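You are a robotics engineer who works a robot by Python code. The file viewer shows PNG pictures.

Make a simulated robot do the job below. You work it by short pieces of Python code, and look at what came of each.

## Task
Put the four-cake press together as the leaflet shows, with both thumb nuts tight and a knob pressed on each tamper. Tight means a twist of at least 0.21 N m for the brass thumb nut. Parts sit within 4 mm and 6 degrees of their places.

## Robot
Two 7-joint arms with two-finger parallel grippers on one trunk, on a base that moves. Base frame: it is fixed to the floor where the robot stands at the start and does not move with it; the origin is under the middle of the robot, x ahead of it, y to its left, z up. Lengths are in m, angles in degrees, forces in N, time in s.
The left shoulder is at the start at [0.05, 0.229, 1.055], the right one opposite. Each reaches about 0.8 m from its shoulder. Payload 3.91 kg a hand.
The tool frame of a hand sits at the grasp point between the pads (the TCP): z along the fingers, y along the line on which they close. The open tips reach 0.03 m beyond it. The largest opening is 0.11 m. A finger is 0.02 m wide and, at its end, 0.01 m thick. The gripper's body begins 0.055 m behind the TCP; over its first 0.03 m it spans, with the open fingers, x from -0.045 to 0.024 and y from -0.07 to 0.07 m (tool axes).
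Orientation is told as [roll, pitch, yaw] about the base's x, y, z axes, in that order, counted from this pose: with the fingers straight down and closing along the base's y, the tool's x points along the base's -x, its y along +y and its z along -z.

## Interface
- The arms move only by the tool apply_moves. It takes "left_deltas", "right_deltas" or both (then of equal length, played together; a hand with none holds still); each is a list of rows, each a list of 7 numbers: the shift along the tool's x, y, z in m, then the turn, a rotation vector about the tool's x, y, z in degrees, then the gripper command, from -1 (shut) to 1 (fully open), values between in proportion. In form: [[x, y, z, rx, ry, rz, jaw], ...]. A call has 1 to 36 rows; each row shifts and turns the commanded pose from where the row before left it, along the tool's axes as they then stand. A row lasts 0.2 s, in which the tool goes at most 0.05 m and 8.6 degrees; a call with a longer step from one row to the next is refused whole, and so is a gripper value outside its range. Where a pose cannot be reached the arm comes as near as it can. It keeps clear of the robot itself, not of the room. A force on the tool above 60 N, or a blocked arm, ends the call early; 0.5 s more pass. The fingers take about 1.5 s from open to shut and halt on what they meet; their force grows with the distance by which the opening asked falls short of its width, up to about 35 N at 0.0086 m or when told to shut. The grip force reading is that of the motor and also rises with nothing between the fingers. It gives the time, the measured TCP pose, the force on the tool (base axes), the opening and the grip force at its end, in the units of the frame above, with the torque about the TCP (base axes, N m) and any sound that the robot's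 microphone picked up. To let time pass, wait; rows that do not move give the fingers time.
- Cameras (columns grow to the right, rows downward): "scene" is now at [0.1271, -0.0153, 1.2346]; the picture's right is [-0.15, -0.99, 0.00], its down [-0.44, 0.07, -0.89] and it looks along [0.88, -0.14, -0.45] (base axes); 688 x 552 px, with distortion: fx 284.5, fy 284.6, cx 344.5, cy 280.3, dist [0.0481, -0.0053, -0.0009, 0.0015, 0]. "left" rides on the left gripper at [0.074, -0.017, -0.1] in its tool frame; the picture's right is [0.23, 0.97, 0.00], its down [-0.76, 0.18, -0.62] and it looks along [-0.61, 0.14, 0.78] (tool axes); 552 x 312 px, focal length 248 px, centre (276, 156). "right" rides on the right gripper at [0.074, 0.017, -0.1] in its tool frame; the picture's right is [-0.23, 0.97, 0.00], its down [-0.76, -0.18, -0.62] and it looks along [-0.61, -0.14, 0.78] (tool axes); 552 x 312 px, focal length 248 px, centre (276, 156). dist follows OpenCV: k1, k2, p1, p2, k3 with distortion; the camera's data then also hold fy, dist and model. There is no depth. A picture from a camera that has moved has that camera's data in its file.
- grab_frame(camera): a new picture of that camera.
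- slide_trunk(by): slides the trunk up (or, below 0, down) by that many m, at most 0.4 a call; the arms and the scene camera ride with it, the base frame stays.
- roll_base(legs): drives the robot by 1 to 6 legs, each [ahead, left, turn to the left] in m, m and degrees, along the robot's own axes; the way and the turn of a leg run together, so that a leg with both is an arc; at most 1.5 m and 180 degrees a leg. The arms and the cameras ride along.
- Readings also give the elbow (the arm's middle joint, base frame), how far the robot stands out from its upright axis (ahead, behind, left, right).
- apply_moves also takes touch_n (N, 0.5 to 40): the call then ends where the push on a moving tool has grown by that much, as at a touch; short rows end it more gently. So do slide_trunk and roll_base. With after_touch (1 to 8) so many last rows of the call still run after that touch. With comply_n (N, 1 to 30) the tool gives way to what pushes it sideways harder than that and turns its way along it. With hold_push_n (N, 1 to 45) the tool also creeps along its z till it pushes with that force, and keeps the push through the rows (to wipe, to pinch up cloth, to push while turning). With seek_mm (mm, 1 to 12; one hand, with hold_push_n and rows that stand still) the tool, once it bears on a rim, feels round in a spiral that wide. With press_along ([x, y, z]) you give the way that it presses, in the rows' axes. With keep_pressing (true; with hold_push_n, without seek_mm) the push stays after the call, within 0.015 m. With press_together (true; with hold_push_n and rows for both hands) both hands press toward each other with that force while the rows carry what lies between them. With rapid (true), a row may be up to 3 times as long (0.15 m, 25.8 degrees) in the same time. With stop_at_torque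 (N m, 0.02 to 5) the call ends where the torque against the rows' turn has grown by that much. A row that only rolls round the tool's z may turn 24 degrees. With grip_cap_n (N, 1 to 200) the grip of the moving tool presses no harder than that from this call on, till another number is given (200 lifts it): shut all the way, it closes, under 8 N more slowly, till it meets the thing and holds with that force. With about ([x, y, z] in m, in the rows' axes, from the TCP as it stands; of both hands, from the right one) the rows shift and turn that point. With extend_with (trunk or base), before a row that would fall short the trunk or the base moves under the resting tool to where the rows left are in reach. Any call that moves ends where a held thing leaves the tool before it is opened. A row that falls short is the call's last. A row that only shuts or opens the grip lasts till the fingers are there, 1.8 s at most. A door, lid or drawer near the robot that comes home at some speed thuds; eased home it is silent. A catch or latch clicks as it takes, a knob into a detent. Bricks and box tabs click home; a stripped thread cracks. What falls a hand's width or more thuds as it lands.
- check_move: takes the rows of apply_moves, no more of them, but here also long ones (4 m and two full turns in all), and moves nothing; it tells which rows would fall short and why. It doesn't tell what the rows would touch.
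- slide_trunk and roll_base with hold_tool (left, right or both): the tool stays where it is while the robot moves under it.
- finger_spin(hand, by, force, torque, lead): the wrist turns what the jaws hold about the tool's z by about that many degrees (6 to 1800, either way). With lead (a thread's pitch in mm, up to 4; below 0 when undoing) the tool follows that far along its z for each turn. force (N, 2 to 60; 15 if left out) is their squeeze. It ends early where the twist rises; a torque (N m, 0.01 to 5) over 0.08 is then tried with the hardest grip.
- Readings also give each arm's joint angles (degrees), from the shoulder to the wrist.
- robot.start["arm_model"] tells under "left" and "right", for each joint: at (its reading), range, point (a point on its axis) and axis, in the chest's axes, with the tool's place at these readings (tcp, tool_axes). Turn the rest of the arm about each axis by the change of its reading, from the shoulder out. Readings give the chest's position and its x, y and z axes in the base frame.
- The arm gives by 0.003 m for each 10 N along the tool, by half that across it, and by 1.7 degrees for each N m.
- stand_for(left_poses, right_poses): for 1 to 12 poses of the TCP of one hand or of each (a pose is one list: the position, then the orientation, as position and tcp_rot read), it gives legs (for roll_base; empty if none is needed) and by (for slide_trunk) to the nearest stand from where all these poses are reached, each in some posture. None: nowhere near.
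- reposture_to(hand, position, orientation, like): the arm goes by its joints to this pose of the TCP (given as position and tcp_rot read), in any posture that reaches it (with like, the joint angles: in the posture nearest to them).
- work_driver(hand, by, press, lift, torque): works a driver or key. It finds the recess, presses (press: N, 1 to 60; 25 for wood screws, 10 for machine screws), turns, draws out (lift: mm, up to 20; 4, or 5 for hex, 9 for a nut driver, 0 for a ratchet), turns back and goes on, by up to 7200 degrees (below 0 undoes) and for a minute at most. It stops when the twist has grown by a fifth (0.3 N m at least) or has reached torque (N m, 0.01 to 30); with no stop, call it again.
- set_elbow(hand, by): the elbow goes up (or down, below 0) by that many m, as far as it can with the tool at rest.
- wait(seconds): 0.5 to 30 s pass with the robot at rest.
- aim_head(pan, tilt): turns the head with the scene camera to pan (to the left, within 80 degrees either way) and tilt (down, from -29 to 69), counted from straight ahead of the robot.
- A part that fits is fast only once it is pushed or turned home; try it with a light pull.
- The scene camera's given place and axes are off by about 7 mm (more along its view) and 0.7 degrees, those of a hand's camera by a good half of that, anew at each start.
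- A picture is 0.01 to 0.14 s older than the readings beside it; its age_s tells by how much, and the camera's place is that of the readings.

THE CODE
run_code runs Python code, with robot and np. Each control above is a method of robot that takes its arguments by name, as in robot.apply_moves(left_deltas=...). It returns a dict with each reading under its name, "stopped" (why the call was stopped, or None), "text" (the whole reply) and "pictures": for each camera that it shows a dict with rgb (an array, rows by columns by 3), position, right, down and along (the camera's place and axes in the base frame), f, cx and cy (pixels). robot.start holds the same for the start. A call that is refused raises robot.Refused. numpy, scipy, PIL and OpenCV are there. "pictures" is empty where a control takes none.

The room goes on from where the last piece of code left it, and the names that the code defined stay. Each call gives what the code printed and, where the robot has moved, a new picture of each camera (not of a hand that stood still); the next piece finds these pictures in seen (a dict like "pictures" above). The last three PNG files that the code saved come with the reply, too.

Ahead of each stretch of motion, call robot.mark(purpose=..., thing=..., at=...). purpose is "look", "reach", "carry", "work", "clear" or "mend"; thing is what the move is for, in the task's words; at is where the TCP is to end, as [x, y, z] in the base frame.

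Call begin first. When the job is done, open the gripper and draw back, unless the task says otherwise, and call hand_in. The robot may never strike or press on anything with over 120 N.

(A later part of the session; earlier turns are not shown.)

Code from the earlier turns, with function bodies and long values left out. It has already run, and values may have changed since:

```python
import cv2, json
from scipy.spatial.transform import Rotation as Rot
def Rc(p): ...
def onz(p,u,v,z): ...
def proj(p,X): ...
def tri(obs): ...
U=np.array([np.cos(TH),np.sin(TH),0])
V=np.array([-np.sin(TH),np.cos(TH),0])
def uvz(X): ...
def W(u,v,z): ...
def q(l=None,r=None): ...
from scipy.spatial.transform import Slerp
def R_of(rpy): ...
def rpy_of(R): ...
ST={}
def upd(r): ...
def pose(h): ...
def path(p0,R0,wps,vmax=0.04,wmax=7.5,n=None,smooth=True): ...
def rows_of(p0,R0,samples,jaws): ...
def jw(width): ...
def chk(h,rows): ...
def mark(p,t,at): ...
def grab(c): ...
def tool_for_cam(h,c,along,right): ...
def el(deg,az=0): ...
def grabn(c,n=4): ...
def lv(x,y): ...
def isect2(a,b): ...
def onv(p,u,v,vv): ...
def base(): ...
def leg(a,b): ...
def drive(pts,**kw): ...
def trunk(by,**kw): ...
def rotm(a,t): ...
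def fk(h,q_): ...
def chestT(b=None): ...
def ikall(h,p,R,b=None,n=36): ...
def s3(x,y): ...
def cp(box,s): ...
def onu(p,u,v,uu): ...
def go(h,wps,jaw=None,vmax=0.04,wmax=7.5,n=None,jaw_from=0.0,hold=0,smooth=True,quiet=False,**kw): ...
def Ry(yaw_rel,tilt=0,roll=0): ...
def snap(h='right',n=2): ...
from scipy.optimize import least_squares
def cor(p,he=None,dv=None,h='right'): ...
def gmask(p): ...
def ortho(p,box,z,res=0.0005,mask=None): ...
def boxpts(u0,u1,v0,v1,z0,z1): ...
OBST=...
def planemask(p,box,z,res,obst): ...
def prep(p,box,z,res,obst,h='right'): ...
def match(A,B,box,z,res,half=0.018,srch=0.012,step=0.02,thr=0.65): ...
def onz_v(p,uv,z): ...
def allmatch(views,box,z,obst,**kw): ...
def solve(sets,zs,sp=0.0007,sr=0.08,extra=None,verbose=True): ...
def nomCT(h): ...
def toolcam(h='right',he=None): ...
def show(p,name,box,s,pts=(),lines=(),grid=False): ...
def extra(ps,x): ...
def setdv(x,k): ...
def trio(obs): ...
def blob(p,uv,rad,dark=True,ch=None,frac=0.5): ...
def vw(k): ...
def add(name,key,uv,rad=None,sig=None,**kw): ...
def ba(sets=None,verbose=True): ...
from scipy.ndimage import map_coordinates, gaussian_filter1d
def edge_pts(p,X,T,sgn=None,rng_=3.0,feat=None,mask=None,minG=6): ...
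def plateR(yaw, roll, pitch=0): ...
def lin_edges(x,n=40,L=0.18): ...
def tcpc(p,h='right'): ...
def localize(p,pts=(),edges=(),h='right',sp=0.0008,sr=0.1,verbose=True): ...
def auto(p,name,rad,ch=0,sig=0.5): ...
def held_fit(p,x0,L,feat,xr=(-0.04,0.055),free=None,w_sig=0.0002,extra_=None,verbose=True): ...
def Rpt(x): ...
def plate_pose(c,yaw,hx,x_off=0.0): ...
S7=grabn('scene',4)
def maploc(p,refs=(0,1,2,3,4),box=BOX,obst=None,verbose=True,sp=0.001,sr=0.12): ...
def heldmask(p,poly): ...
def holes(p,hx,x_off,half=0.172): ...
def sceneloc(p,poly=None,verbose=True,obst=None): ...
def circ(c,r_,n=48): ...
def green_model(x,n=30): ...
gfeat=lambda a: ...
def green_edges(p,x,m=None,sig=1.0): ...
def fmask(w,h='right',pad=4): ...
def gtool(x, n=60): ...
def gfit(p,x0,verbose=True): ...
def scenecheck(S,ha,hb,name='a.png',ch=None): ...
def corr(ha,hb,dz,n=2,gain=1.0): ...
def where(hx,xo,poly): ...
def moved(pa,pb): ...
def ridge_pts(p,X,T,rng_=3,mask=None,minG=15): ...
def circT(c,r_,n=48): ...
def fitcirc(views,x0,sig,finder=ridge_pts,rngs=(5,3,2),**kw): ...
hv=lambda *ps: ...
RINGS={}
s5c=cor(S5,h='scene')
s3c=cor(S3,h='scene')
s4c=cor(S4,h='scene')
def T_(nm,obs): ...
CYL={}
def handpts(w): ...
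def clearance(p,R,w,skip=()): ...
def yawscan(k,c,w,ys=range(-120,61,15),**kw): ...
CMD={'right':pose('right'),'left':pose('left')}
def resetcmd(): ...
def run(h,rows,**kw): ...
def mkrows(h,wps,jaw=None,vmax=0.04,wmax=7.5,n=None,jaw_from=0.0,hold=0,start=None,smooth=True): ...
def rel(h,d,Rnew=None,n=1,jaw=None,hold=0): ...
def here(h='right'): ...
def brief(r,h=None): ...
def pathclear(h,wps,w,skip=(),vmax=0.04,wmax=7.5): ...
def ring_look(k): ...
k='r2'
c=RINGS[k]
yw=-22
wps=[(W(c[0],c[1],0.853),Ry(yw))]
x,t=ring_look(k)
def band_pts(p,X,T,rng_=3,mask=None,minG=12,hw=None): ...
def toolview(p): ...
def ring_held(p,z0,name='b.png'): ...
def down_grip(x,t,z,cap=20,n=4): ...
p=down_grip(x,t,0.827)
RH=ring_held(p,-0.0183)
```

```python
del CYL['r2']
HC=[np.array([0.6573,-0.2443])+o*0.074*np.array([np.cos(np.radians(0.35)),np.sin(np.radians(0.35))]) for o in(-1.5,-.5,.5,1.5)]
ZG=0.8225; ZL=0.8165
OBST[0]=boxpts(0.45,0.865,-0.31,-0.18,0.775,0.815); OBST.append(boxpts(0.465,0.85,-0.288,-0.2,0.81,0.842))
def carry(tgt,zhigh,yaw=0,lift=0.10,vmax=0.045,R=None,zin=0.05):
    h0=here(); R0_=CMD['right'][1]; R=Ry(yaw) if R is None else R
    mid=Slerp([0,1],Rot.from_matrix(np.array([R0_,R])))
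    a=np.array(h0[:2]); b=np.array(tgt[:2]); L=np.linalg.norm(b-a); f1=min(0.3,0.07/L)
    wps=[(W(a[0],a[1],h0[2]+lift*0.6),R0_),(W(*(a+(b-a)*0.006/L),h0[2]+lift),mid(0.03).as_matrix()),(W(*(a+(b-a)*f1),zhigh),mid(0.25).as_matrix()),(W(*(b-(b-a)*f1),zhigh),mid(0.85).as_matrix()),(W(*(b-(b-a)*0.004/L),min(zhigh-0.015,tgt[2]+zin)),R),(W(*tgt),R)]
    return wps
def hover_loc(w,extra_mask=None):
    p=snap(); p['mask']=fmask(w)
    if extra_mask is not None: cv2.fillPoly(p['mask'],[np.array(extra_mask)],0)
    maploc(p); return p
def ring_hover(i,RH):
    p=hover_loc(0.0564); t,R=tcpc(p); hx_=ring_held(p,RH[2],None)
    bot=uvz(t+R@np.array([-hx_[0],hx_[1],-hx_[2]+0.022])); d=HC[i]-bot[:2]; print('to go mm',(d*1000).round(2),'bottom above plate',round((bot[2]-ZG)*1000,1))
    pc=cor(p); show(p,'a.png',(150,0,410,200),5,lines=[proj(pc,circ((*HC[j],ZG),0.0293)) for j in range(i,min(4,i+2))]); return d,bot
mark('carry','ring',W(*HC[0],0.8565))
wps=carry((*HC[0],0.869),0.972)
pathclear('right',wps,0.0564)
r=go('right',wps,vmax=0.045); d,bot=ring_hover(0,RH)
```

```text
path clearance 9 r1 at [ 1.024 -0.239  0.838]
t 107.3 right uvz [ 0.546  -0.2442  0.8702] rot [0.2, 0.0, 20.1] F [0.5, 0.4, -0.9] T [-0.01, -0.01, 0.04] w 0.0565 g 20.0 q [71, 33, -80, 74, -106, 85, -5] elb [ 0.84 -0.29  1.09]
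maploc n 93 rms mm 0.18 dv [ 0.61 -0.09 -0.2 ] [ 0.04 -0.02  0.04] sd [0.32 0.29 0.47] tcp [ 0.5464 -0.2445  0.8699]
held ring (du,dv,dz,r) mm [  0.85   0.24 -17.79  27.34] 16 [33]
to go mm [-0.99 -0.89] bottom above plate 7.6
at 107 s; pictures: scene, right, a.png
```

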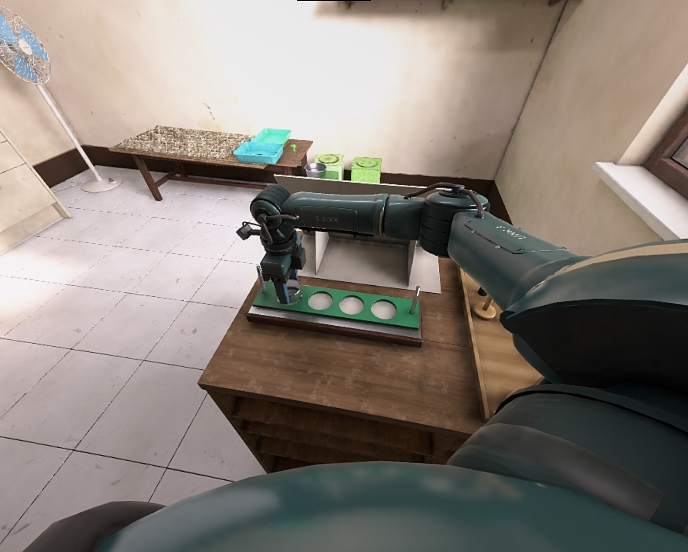

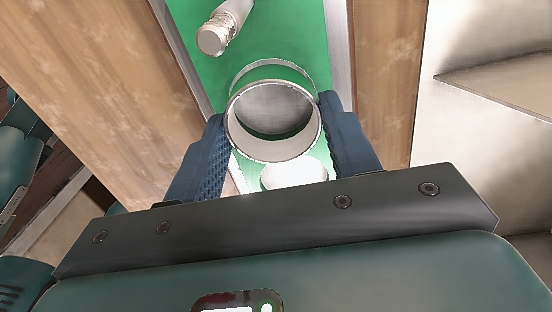

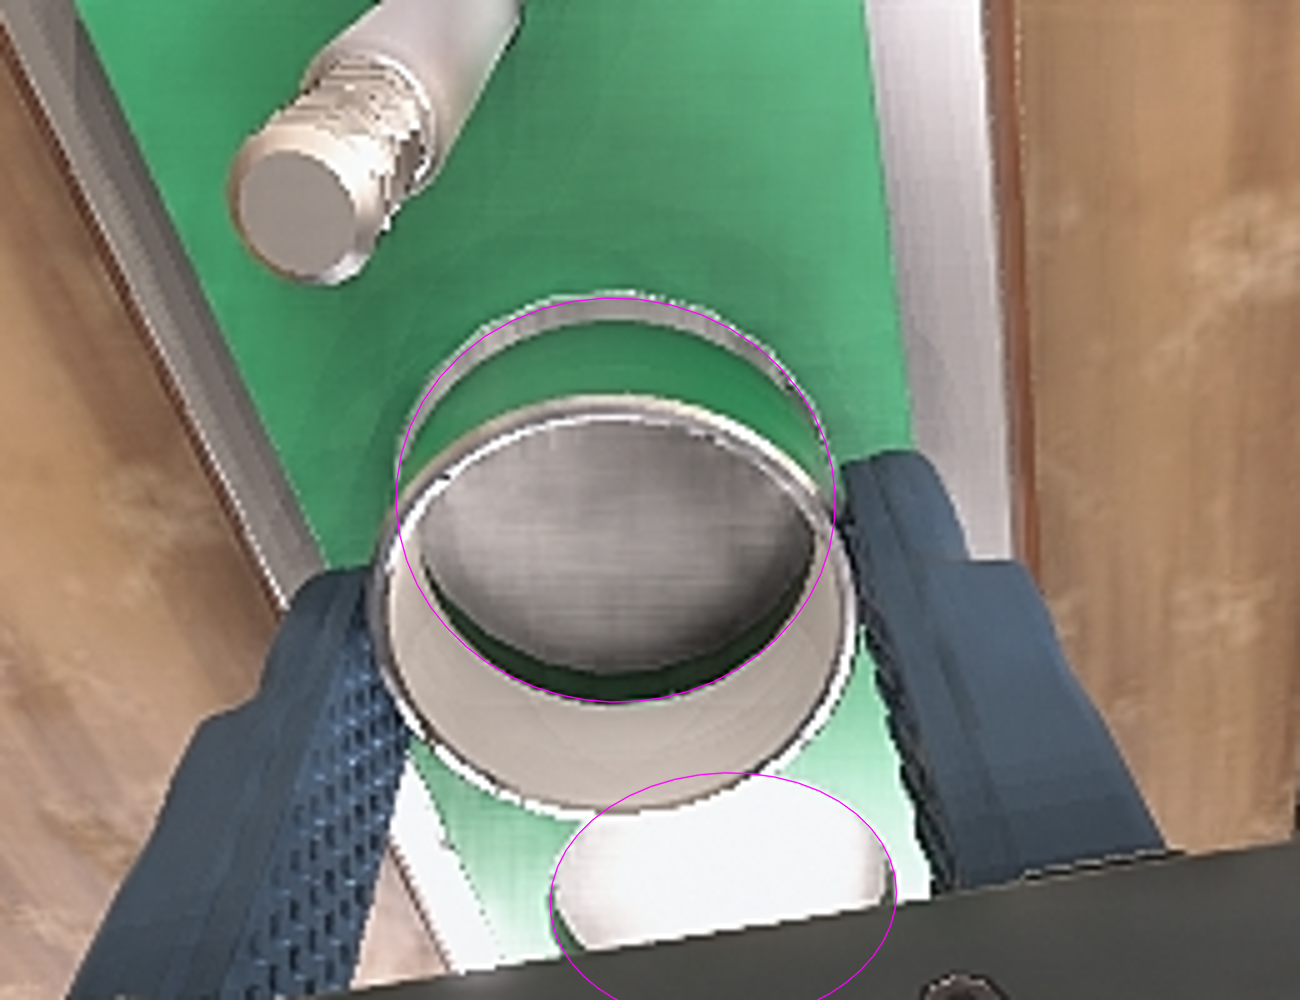

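```python
def ring_hover(i,RH):
    p=hover_loc(0.0564); t,R=tcpc(p)
    bot=uvz(t+R@np.array([-RH[0],RH[1],-RH[2]+0.022])); d=HC[i]-bot[:2]; print('to go mm',(d*1000).round(2),'bottom above plate',round((bot[2]-ZG)*1000,1))
    pc=cor(p); tv=toolview(p); show(p,'a.png',(150,0,410,200),5,lines=[proj(pc,circ((*HC[j],ZG),0.0293)) for j in range(i,min(4,i+2))]+[proj(tv,circ(RH[:3],RH[3]))]); return d,bot
def set_down(d,gap,over=0.002,touch=3.0):
    n=max(2,int(np.ceil((gap+over-0.002)/0.0025)))
    r=run('right',rel('right',(d[0],d[1],-0.002),n=1)+rel('right',(0,0,-(gap+over-0.002)),n=n),touch_n=touch); brief(r,'right'); return r
z0=uvz(ST['right_position'])[2]
r=set_down((-0.0004,-0.00045),bot[2]-ZL)
p=hover_loc(0.0564); print('bottom z',uvz(tcpc(p)[0])[2]+RH[2]-0.022); show(p,'a.png',(150,0,410,200),5)
```

```text
t 108.6 right uvz [ 0.5465 -0.2451  0.8641] rot [0.2, -0.1, 20.1] F [0.9, 0.1, 1.0] T [0.03, -0.01, -0.01] w 0.0565 g 20.7 q [70, 33, -80, 73, -106, 84, -5] elb [ 0.84 -0.29  1.09]
  > stopped in row 4 (right hand): the force on the tool changed by as much as was asked; the commanded pose now lies on the row's line, as far along as the tool got
maploc n 92 rms mm 0.19 dv [ 0.51 -0.13 -0.14] [ 0.05 -0.07 -0.06] sd [0.33 0.29 0.48] tcp [ 0.5465 -0.2443  0.8646]
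bottom z 0.8246187067618891
at 109 s; pictures: scene, right, a.png
```

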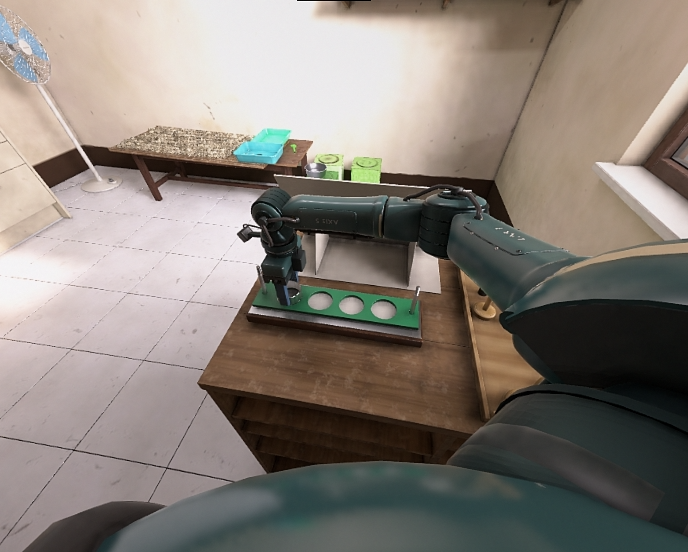

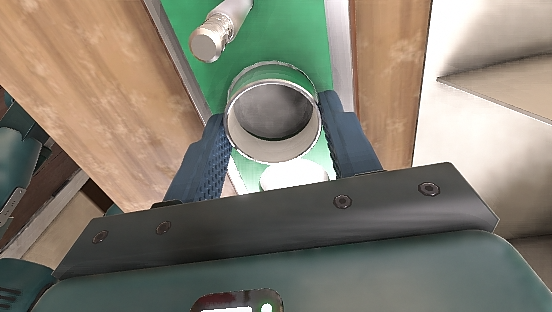

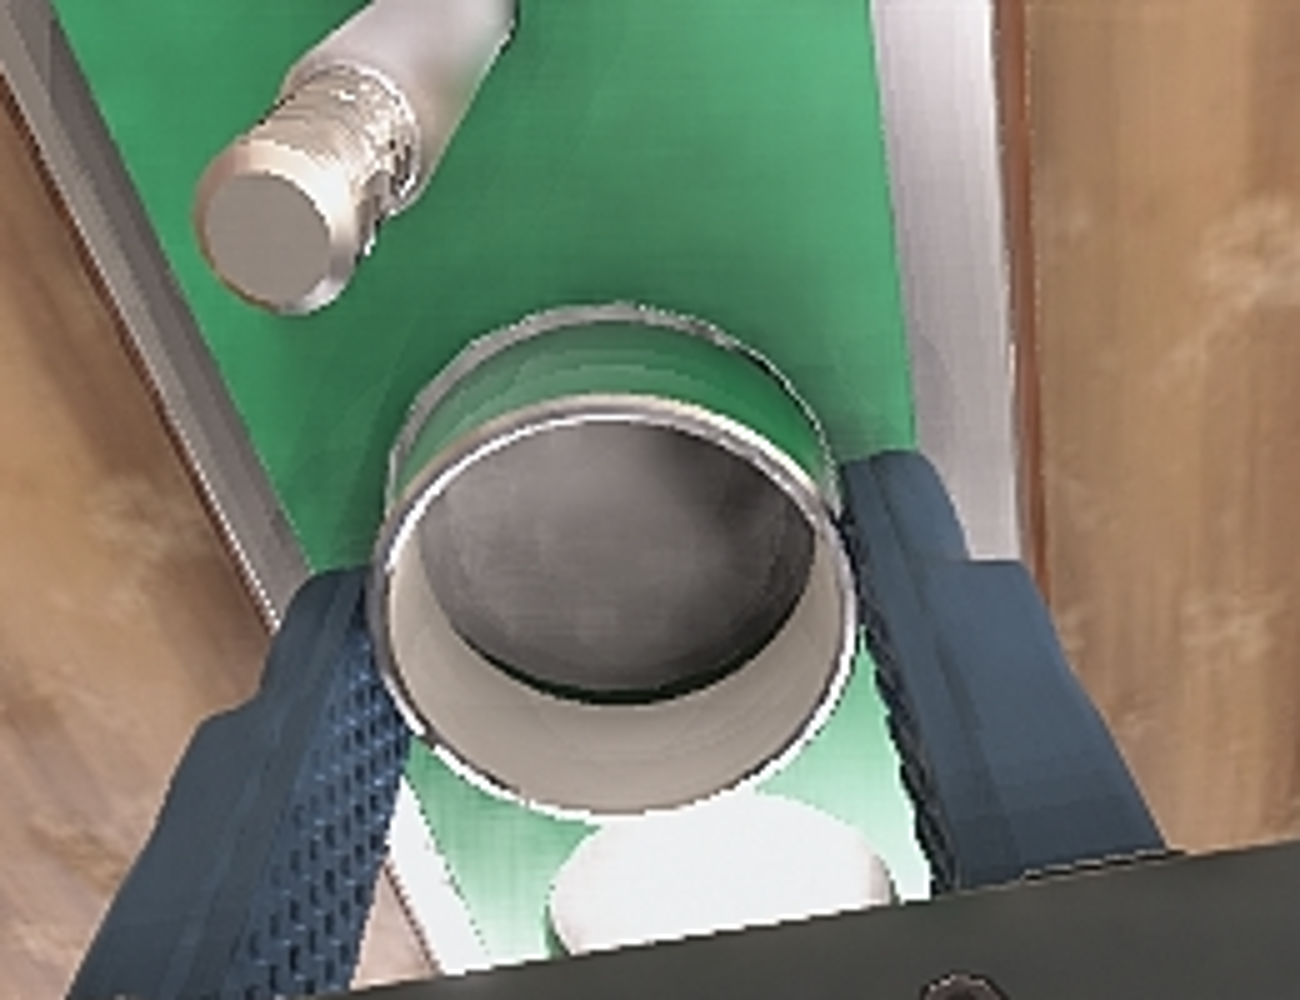

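```python
pc=cor(p); tv=toolview(p)
def arcfit(p,c,r_,a0,a1,feat,sgn,rngs=(4,2.5),sig=0.003,minG=4,mask=None,fr=0.0002):
    x=np.array([c[0],c[1],r_]); x0_=x.copy(); a=np.radians(np.linspace(a0,a1,36))[:,None]
    M=lambda y:W(y[0],y[1],c[2])+y[2]*(np.cos(a)*U+np.sin(a)*V); T=-np.sin(a)*U+np.cos(a)*V
    for g in rngs:
        i,uv,nn=edge_pts(p,M(x),T,sgn=sgn,rng_=g,feat=feat,minG=minG,mask=mask)
        s=least_squares(lambda y:np.r_[((proj(p,M(y)[i])-uv)*nn).sum(1)/0.4,(y-x0_)/[sig,sig,fr]],x,x_scale=0.001,loss='soft_l1'); x=s.x
    return x,round(s.cost,1),len(i)
for sg in(1,-1):
    print(sg,arcfit(pc,(*HC[0],0.8235),0.0292,105,255,gfeat,sg,rngs=(2,1.5)))
r=run('right',rel('right',(-0.0015,-0.0009,0.0004),n=1)+rel('right',(0,0,-0.0095),n=4),touch_n=3.0); brief(r,'right')
p=hover_loc(0.0564); print('bottom z',uvz(tcpc(p)[0])[2]+RH[2]-0.022); show(p,'a.png',(150,0,410,200),5)
```

```text
1 (array([ 0.5459, -0.2448,  0.0299]), np.float64(9.6), 35)
-1 (array([ 0.5467, -0.2448,  0.0286]), np.float64(4.2), 32)
t 110.3 right uvz [ 0.5447 -0.2461  0.856 ] rot [0.1, -0.1, 20.1] F [-0.2, -0.7, 0.3] T [-0.01, 0.02, 0.03] w 0.0565 g 20.4 q [70, 32, -80, 72, -106, 84, -5] elb [ 0.84 -0.29  1.09]
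  > stopped in row 5 (right hand): the force on the tool changed by as much as was asked; the commanded pose now lies on the row's line, as far along as the tool got
maploc n 83 rms mm 0.16 dv [0.63 1.19 0.  ] [ 0.05 -0.06 -0.02] sd [0.31 0.31 0.49] tcp [ 0.5453 -0.2453  0.8565]
bottom z 0.8165071326478425
at 110 s; pictures: scene, right, a.png
```

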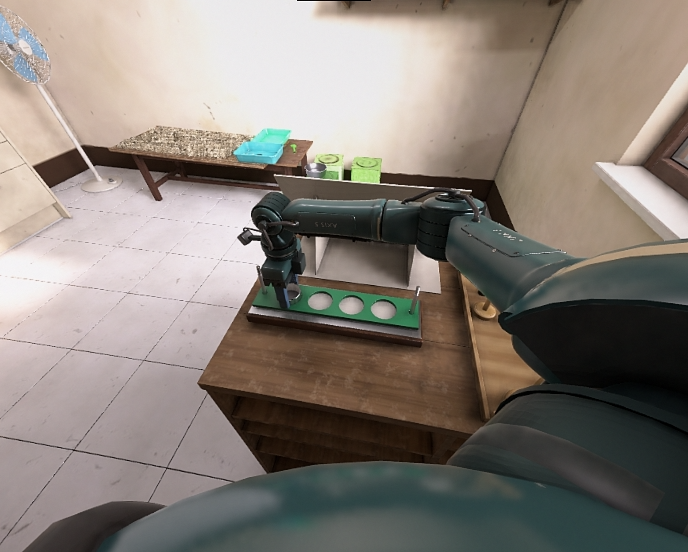

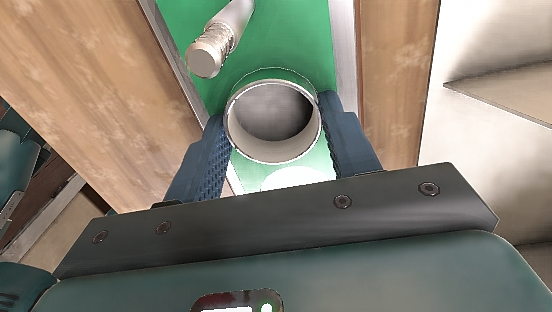

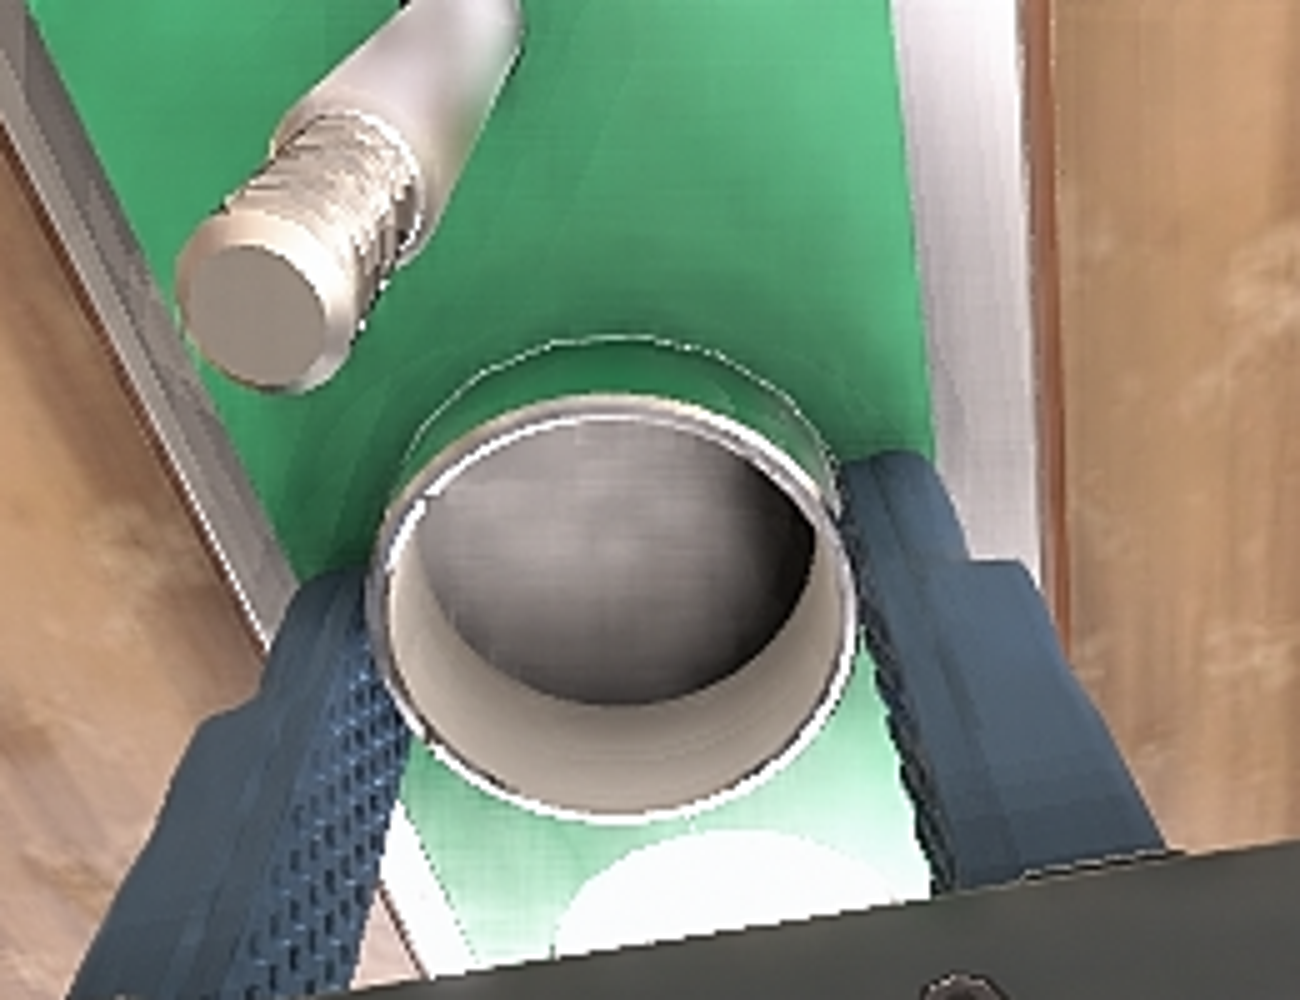

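```python
ZG=0.824
def release(w,thing,at):
    mark('clear',thing,at); r=run('right',rel('right',(0,0,0),n=1,jaw=jw(w))); return r
def reach(tgt,yaw,zhigh=0.955,lift=0.05,zin=0.05,R=None):
    h0=here(); R0_=CMD['right'][1]; R=Ry(yaw) if R is None else R
    mid=Slerp([0,1],Rot.from_matrix(np.array([R0_,R])))
    a=np.array(h0[:2]); b=np.array(tgt[:2]); L=np.linalg.norm(b-a); f1=min(0.3,0.08/L)
    z1=min(h0[2]+lift,zhigh-0.008)
    return [(W(*(a+(b-a)*0.003/L),z1),R0_),(W(*(a+(b-a)*f1),zhigh),mid(0.15).as_matrix()),(W(*(b-(b-a)*f1),zhigh),mid(0.85).as_matrix()),(W(*(b-(b-a)*0.005/L),min(zhigh-0.015,tgt[2]+zin)),R),(W(*tgt),R)]
def ring_look(k):
    p=snap(); p['mask']=fmask(p['w']); x0=np.r_[RINGS[k][:2],0.8087,0.0271]
    show(p,'a.png',(130,0,430,200),4)
    x,c_,n_=fitcirc([(cor(p),p['mask'])],x0,[.004,.004,.001,.0002],finder=band_pts,rngs=(7,4,3))
    t=uvz(tcpc(p)[0]); print('ring',x,c_,n_,'shift',((x[:2]-t[:2])*1000).round(1),'z',t[2])
    show(p,'a.png',(130,0,430,200),4,lines=[proj(cor(p),circ(x[:3],x[3]))]); assert n_[0]>24 and c_<30; return x,t
def fetch_ring(k,yw):
    c=RINGS[k]
    wps=reach((c[0],c[1],0.853),yw); assert pathclear('right',wps,0.066,(k,))>0.007
    mark('reach','ring',W(c[0],c[1],0.827))
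    r=go('right',wps,jaw=jw(0.066),vmax=0.045); return ring_look(k)
release(0.066,'ring',W(*HC[0],0.91)); CYL['h0']=[(*HC[0],0.0282,0.8385)]
yawscan('r1',(*RINGS['r1'][:2],0.827),0.066,ys=range(-75,-40,5))
x,t=fetch_ring('r1',-57)
```

```text
r1 -75:9t2 -70:15t2 -65:21t2 -60:20t3 -55:17t3 -50:14t3 -45:10t3
path clearance 4 h0 at [ 0.545 -0.246  0.867]
Traceback (most recent call last):
  File "code65", line 24, in <module>
    x,t=fetch_ring('r1',-57)
        ~~~~~~~~~~^^^^^^^^^^
  File "code65", line 19, in fetch_ring
    wps=reach((c[0],c[1],0.853),yw); assert pathclear('right',wps,0.066,(k,))>0.007
                                            ^^^^^^^^^^^^^^^^^^^^^^^^^^^^^^^^^^^^^^^
AssertionError
at 111 s; pictures: scene, right
```

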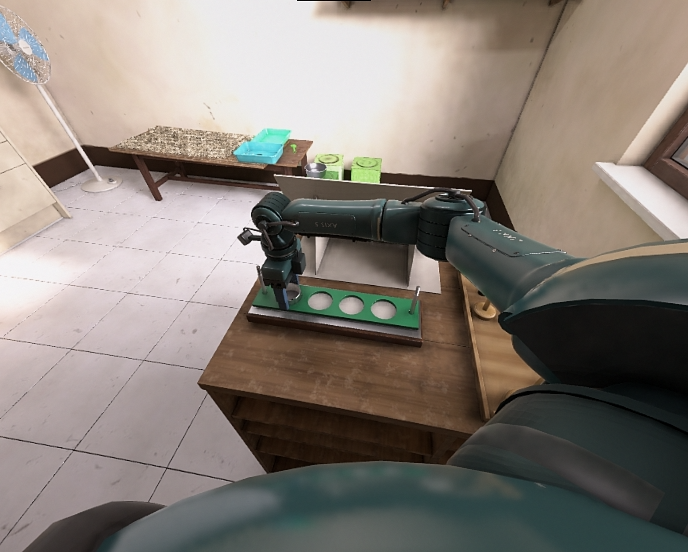

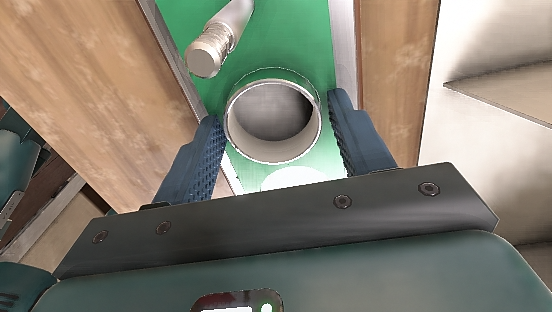

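```python
def fetch_ring(k,yw,skip=()):
    c=RINGS[k]
    wps=reach((c[0],c[1],0.853),yw); assert pathclear('right',wps,0.066,(k,)+skip)>0.007
    mark('reach','ring',W(c[0],c[1],0.827))
    r=go('right',wps,jaw=jw(0.066),vmax=0.045); return ring_look(k)
x,t=fetch_ring('r1',-62,('h0',))
```

```text
path clearance 4 leaflet at [ 0.963 -0.209  0.955]
Traceback (most recent call last):
  File "code66", line 7, in <module>
    x,t=fetch_ring('r1',-62,('h0',))
        ~~~~~~~~~~^^^^^^^^^^^^^^^^^^
  File "code66", line 4, in fetch_ring
    wps=reach((c[0],c[1],0.853),yw); assert pathclear('right',wps,0.066,(k,)+skip)>0.007
                                            ^^^^^^^^^^^^^^^^^^^^^^^^^^^^^^^^^^^^^^^^^^^^
AssertionError
at 111 s; pictures: none, as the robot has not moved
```

```python
T_('leafcorner',[(cor(S7,h='scene'),(472.5,186.5)),(s5c,(138.5,170.5)),(s4c,(574.5,134.5)),(s3c,(181,116))])
def bow(wps,dv,i=(1,2)):
    return [(p+V*dv[i.index(k)] if k in i else p,R) for k,(p,R) in enumerate(wps)]
def fetch_ring(k,yw,skip=(),dv=(-0.015,-0.04)):
    c=RINGS[k]
    wps=bow(reach((c[0],c[1],0.853),yw),dv); assert pathclear('right',wps,0.066,(k,)+skip)>0.007
    mark('reach','ring',W(c[0],c[1],0.827))
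    r=go('right',wps,jaw=jw(0.066),vmax=0.045); return ring_look(k)
x,t=fetch_ring('r1',-62,('h0',))
```

```text
leafcorner [ 0.9086 -0.0871  1.0409] [1.8 1.5 0.6 0.6]
path clearance 20 B at [ 0.802 -0.253  0.955]
t 114.7 right uvz [ 1.0842 -0.196   0.8539] rot [-0.4, -0.1, -41.4] F [1.4, 0.2, 0.5] T [-0.02, 0.01, -0.02] w 0.0666 g 0.0 q [61, 110, -97, 95, -82, 55, -1] elb [ 1.18 -0.42  1.22]
ring [ 1.0837 -0.199   0.8089  0.0271] 6 [46] shift [-0.2 -1.8] z 0.8541818842889821
at 115 s; pictures: scene, right, a.png
```

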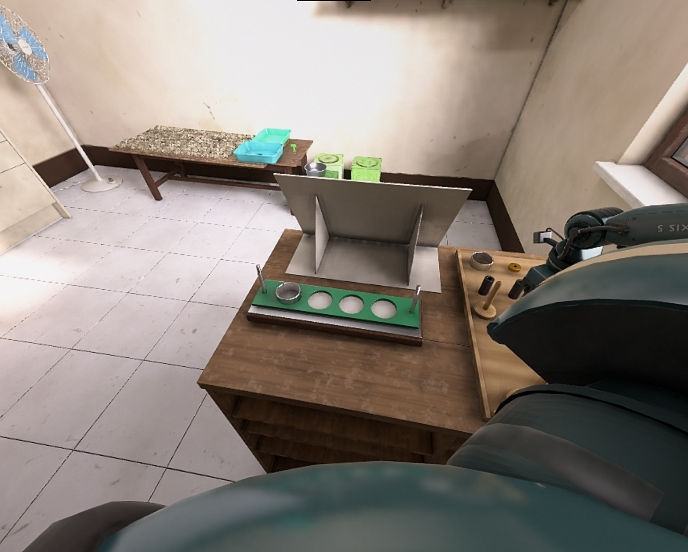

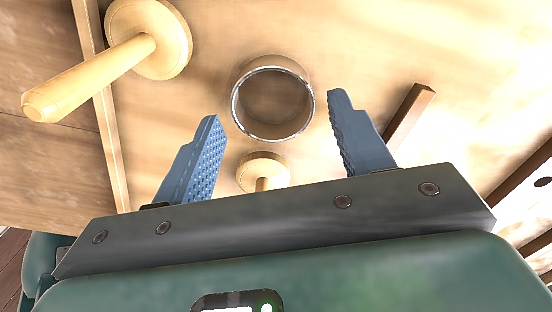

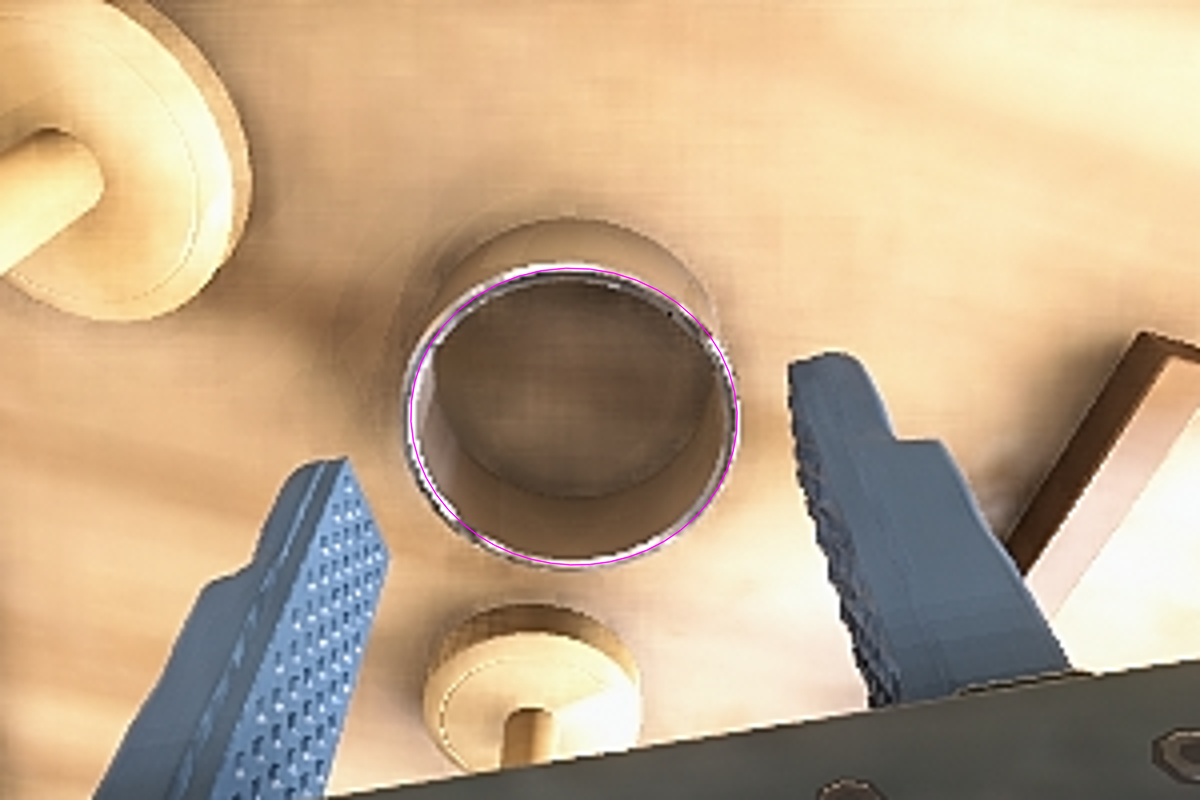

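```python
BIAS=np.array([-0.0010,-0.0002])
def ring_hover(i,RH):
    p=hover_loc(0.0564); t,R=tcpc(p)
    bot=uvz(t+R@np.array([-RH[0],RH[1],-RH[2]+0.022])); d=HC[i]+BIAS-bot[:2]; print('to go mm',(d*1000).round(2),'bottom above plate',round((bot[2]-ZG)*1000,1))
    pc=cor(p); tv=toolview(p); show(p,'a.png',(150,0,410,200),5,lines=[proj(pc,circ((*HC[j],ZG),0.0293)) for j in range(i,min(4,i+2))]+[proj(tv,circ(RH[:3],RH[3])),proj(tv,circ(RH[:3]-[0,0,0.022],0.0282))]); return d,bot
def carry_ring(k,i,x,t,dv=(-0.04,-0.015)):
    p=down_grip(x,t,0.8265); RH=ring_held(p,-0.018); del CYL[k]
    assert abs(ST['right_grip_width']-0.0564)<0.002
    mark('carry','ring',W(*HC[i],0.8565))
    wps=bow(carry((*(HC[i]+BIAS-RH[:2]),0.871),0.972),dv); assert pathclear('right',wps,0.0564)>0.007
    go('right',wps,vmax=0.045); d,bot=ring_hover(i,RH); return RH,d,bot
RH,d,bot=carry_ring('r1',1,x,t)
```

```text
t 117.1 right uvz [ 1.0844 -0.1981  0.8266] rot [-0.3, -0.2, -41.2] F [0.5, -0.4, -0.2] T [0.03, 0.0, 0.0] w 0.0562 g 20.5 q [60, 107, -101, 93, -82, 50, -1] elb [ 1.17 -0.41  1.21]
held ring (du,dv,dz,r) mm [  0.76  -0.13 -17.71  27.62] 9 [35]
path clearance 19 leaflet at [ 0.972 -0.221  0.972]
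t 120.8 right uvz [ 0.6174 -0.2456  0.8715] rot [0.2, 0.1, 20.4] F [-0.3, 0.1, -0.6] T [-0.02, 0.02, -0.04] w 0.0561 g 20.0 q [65, 46, -75, 89, -108, 86, -4] elb [ 0.92 -0.29  1.08]
maploc n 91 rms mm 0.22 dv [-0.47 -0.23  0.16] [-0.07 -0.02 -0.08] sd [0.31 0.28 0.49] tcp [ 0.6172 -0.2445  0.8706]
to go mm [ 1.45 -0.26] bottom above plate 6.9
at 121 s; pictures: scene, right, b.png, a.png
```

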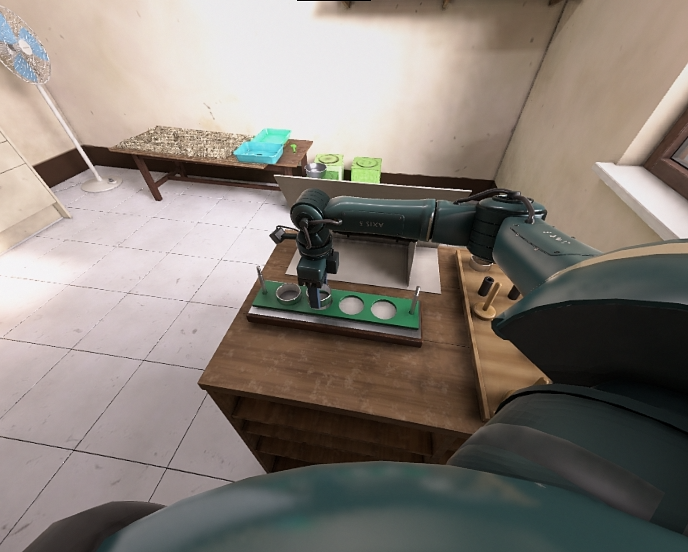

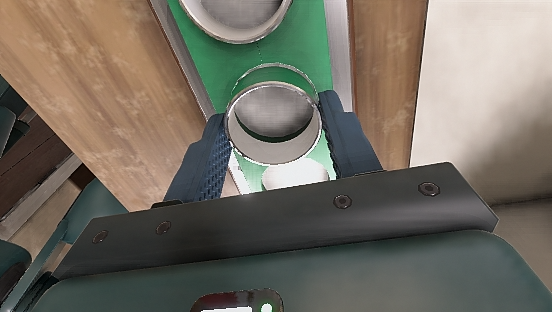

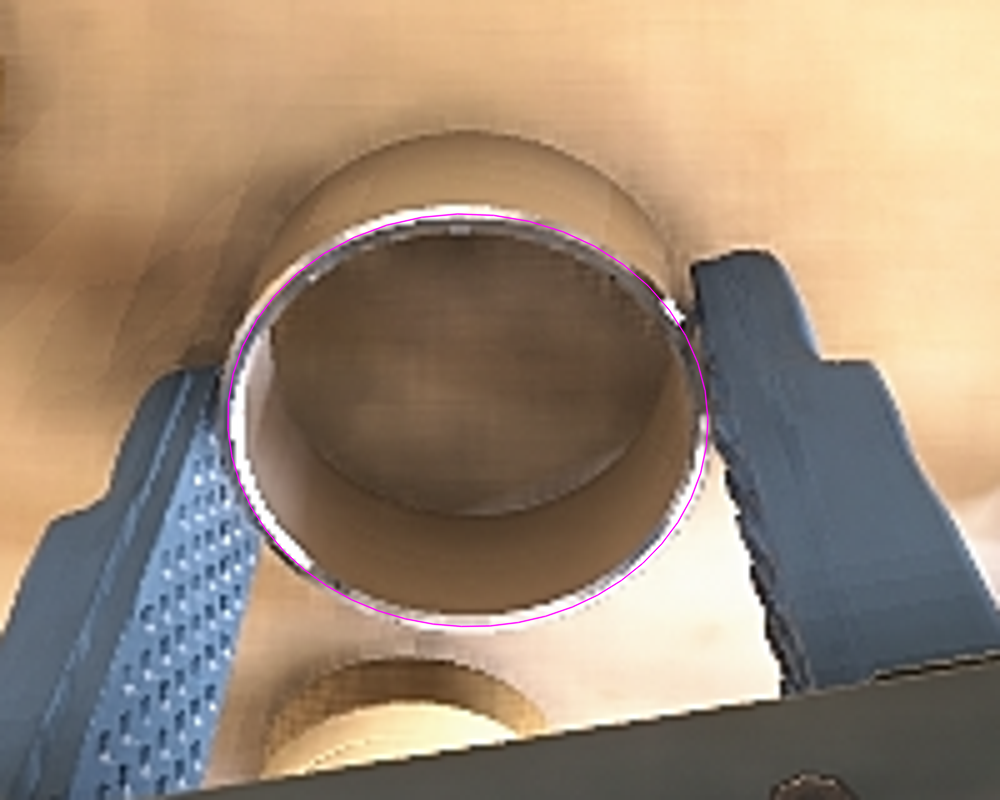

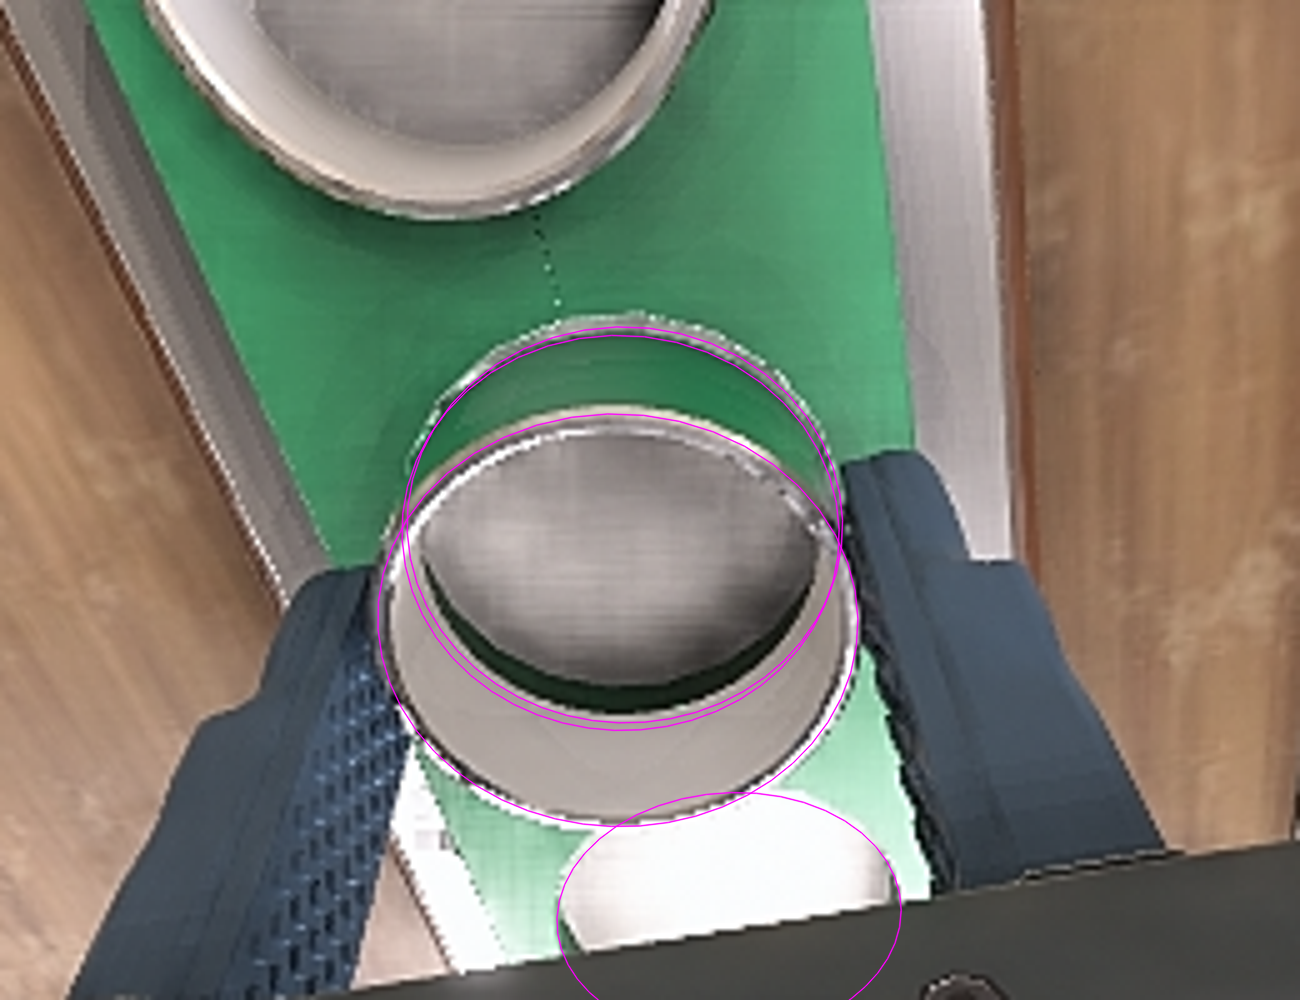

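```python
def seat_ring(i,RH,d,bot):
    r=set_down(d,bot[2]-ZL)
    p=hover_loc(0.0564); zb=uvz(tcpc(p)[0])[2]+RH[2]-0.022; print('bottom z',zb); show(p,'b.png',(150,0,410,200),4)
    if zb<ZL+0.002:
        release(0.066,'ring',W(*HC[i],0.91)); CYL['h%d'%i]=[(*HC[i],0.0282,0.8385)]; return True
    return False
if seat_ring(1,RH,(0.0012,-0.0003),bot):
    yawscan('r3',(*RINGS['r3'][:2],0.827),0.066,ys=range(-45,-20,5))
    x,t=fetch_ring('r3',-32,('h1',),dv=(0,0))
```

```text
t 123.0 right uvz [ 0.6199 -0.2439  0.8567] rot [0.1, 0.1, 20.3] F [-0.8, -0.7, -0.7] T [-0.03, -0.01, 0.01] w 0.0561 g 20.0 q [63, 46, -75, 88, -108, 85, -4] elb [ 0.91 -0.29  1.08]
  > stopped in row 7 (right hand): the force on the tool changed by as much as was asked; the commanded pose now lies on the row's line, as far along as the tool got
maploc n 85 rms mm 0.22 dv [ 0.03  0.36 -0.46] [ 0.02 -0.05 -0.08] sd [0.31 0.27 0.48] tcp [ 0.6192 -0.2442  0.8561]
bottom z 0.8164321357969527
r3 -45:13t4 -40:15t4 -35:19t4 -30:24t3 -25:20t3
path clearance 17 B at [ 0.819 -0.29   0.955]
t 127.2 right uvz [ 1.1114 -0.3574  0.8532] rot [0.4, 0.0, -11.6] F [0.4, 0.0, -0.7] T [-0.02, -0.01, 0.01] w 0.0659 g 0.0 q [66, 134, -114, 123, -100, 46, -23] elb [ 1.21 -0.54  1.26]
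ring [ 1.1117 -0.3583  0.8088  0.0271] 15 [47] shift [0.7 1.4] z 0.8532415478341508
at 127 s; pictures: scene, right, b.png, a.png
```

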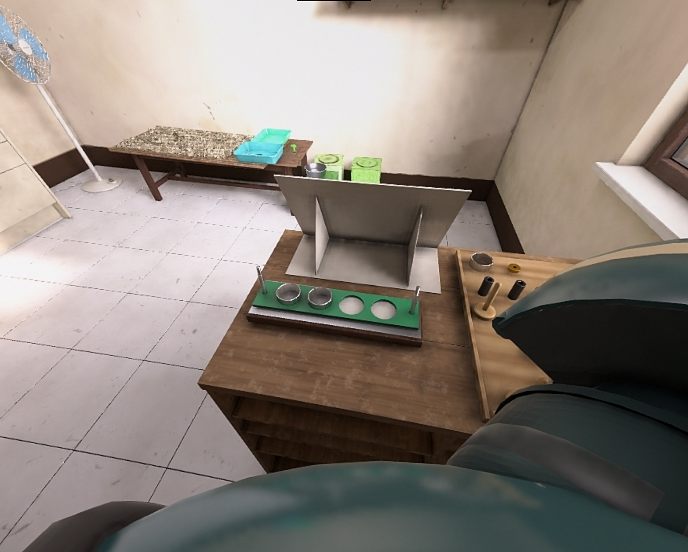

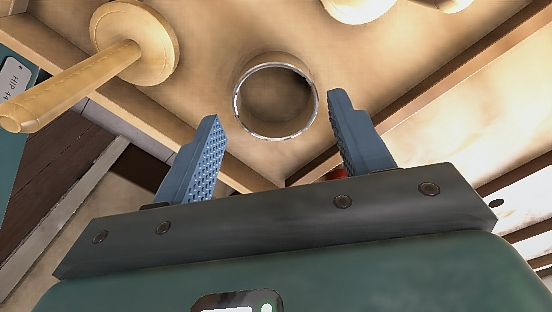

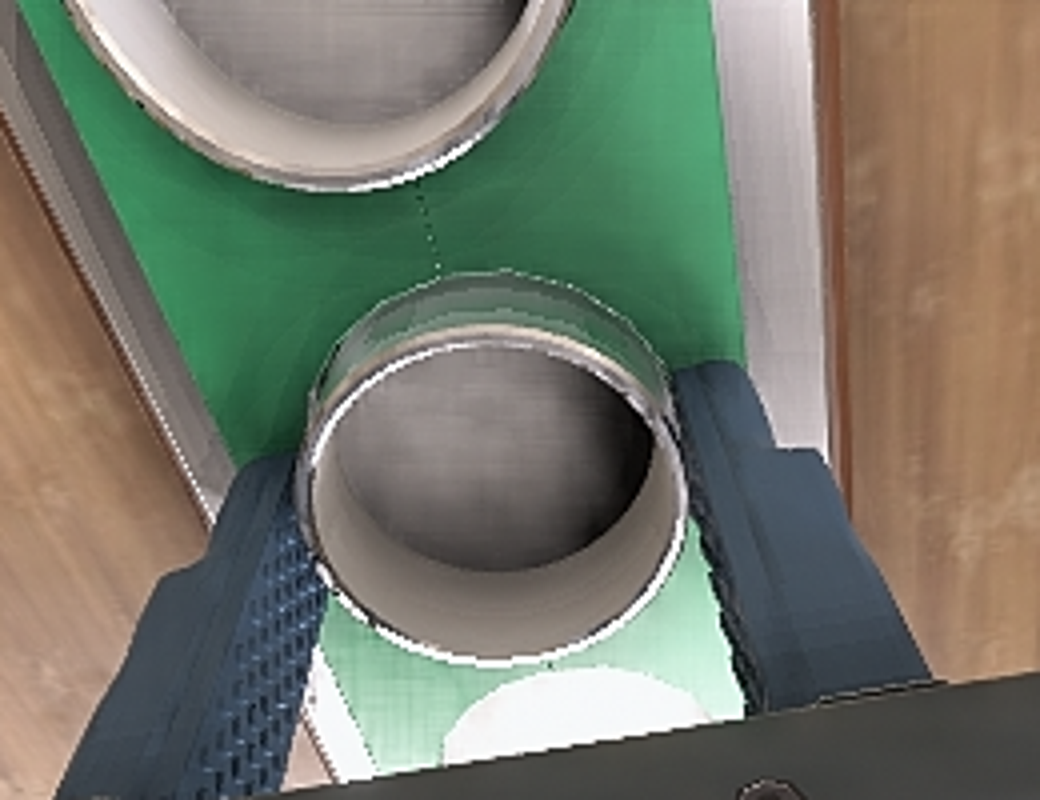

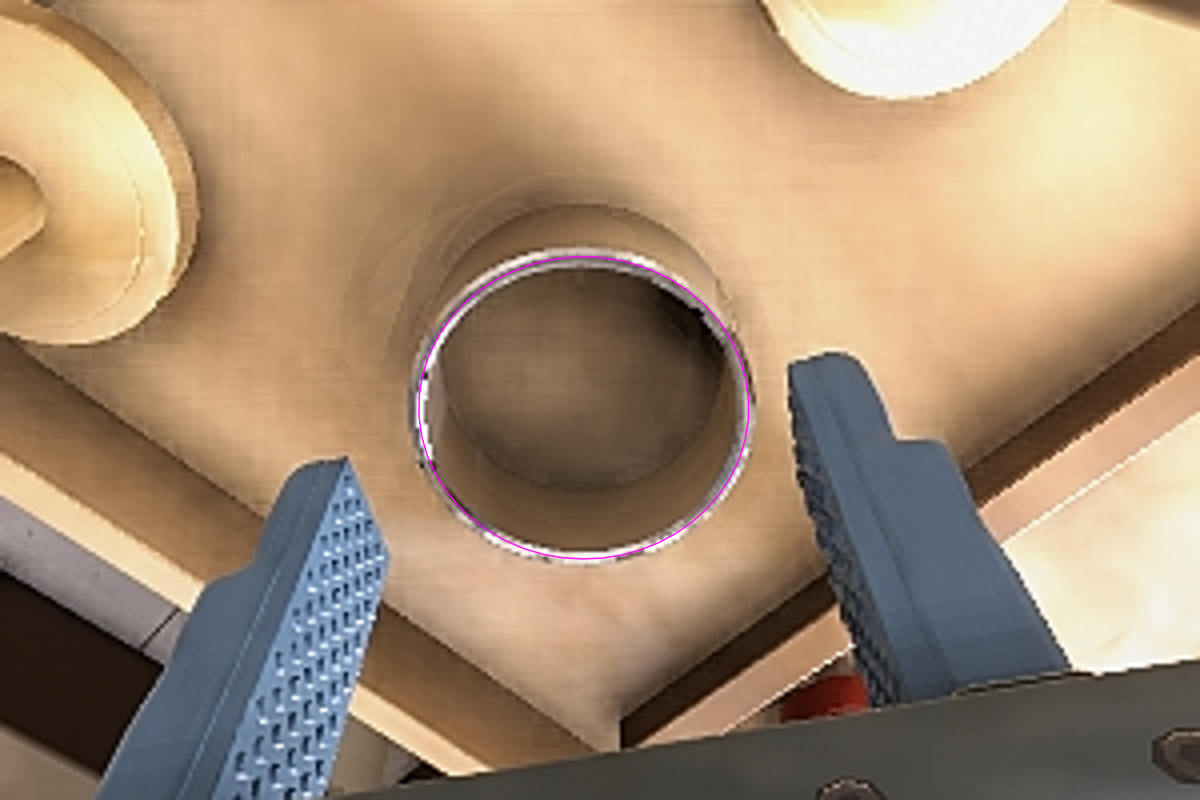

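```python
RH,d,bot=carry_ring('r3',2,x,t,dv=(0,0))
ok=seat_ring(2,RH,d*0.85+np.array([-0.0002,0]),bot); print(ok)
for b in [base()]:
    o,dd=ikall('right',W(*RINGS['r0'][:2],0.8265),Ry(-17),b,15); print(dd,[(a[0].round().tolist(),round(a[1])) for a in o if a[0][5]>0][:4])
```

```text
t 129.8 right uvz [ 1.1115 -0.3572  0.8268] rot [0.4, 0.0, -11.6] F [0.1, -0.6, 0.4] T [0.04, 0.03, 0.01] w 0.0559 g 21.0 q [67, 130, -119, 120, -103, 42, -20] elb [ 1.21 -0.53  1.24]
held ring (du,dv,dz,r) mm [ -0.02   0.01 -17.77  27.46] 12 [35]
path clearance 23 t4 at [ 1.112 -0.357  0.838]
t 133.2 right uvz [ 0.693  -0.2433  0.8703] rot [-0.1, 0.2, 20.1] F [0.5, -0.3, -1.2] T [0.01, 0.03, -0.01] w 0.0559 g 20.0 q [54, 58, -65, 101, -109, 87, -6] elb [ 0.99 -0.29  1.08]
maploc n 91 rms mm 0.12 dv [-0.41  0.12  0.69] [ 0.01  0.01 -0.05] sd [0.29 0.26 0.47] tcp [ 0.6935 -0.244   0.8699]
to go mm [ 0.09 -0.14] bottom above plate 6.2
t 135.4 right uvz [ 0.6931 -0.2445  0.8562] rot [-0.1, 0.2, 20.1] F [-0.8, -0.2, 0.5] T [0.0, -0.02, 0.01] w 0.0559 g 20.3 q [53, 58, -66, 100, -110, 85, -6] elb [ 0.99 -0.3   1.08]
  > stopped in row 7 (right hand): the force on the tool changed by as much as was asked; the commanded pose now lies on the row's line, as far along as the tool got
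maploc n 84 rms mm 0.11 dv [0.8  0.33 0.78] [ 0.   -0.08 -0.01] sd [0.29 0.28 0.49] tcp [ 0.6932 -0.244   0.8564]
bottom z 0.8166693032309525
True
0.6084737797001244 [([76.0, 59.0, -140.0, 19.0, -30.0, 66.0, -78.0], 7), ([72.0, 61.0, -120.0, 19.0, -48.0, 68.0, -76.0], 17), ([67.0, 61.0, -100.0, 19.0, -64.0, 70.0, -74.0], 17), ([62.0, 61.0, -80.0, 19.0, -80.0, 73.0, -73.0], 17)]
at 136 s; pictures: scene, right, a.png, b.png
```

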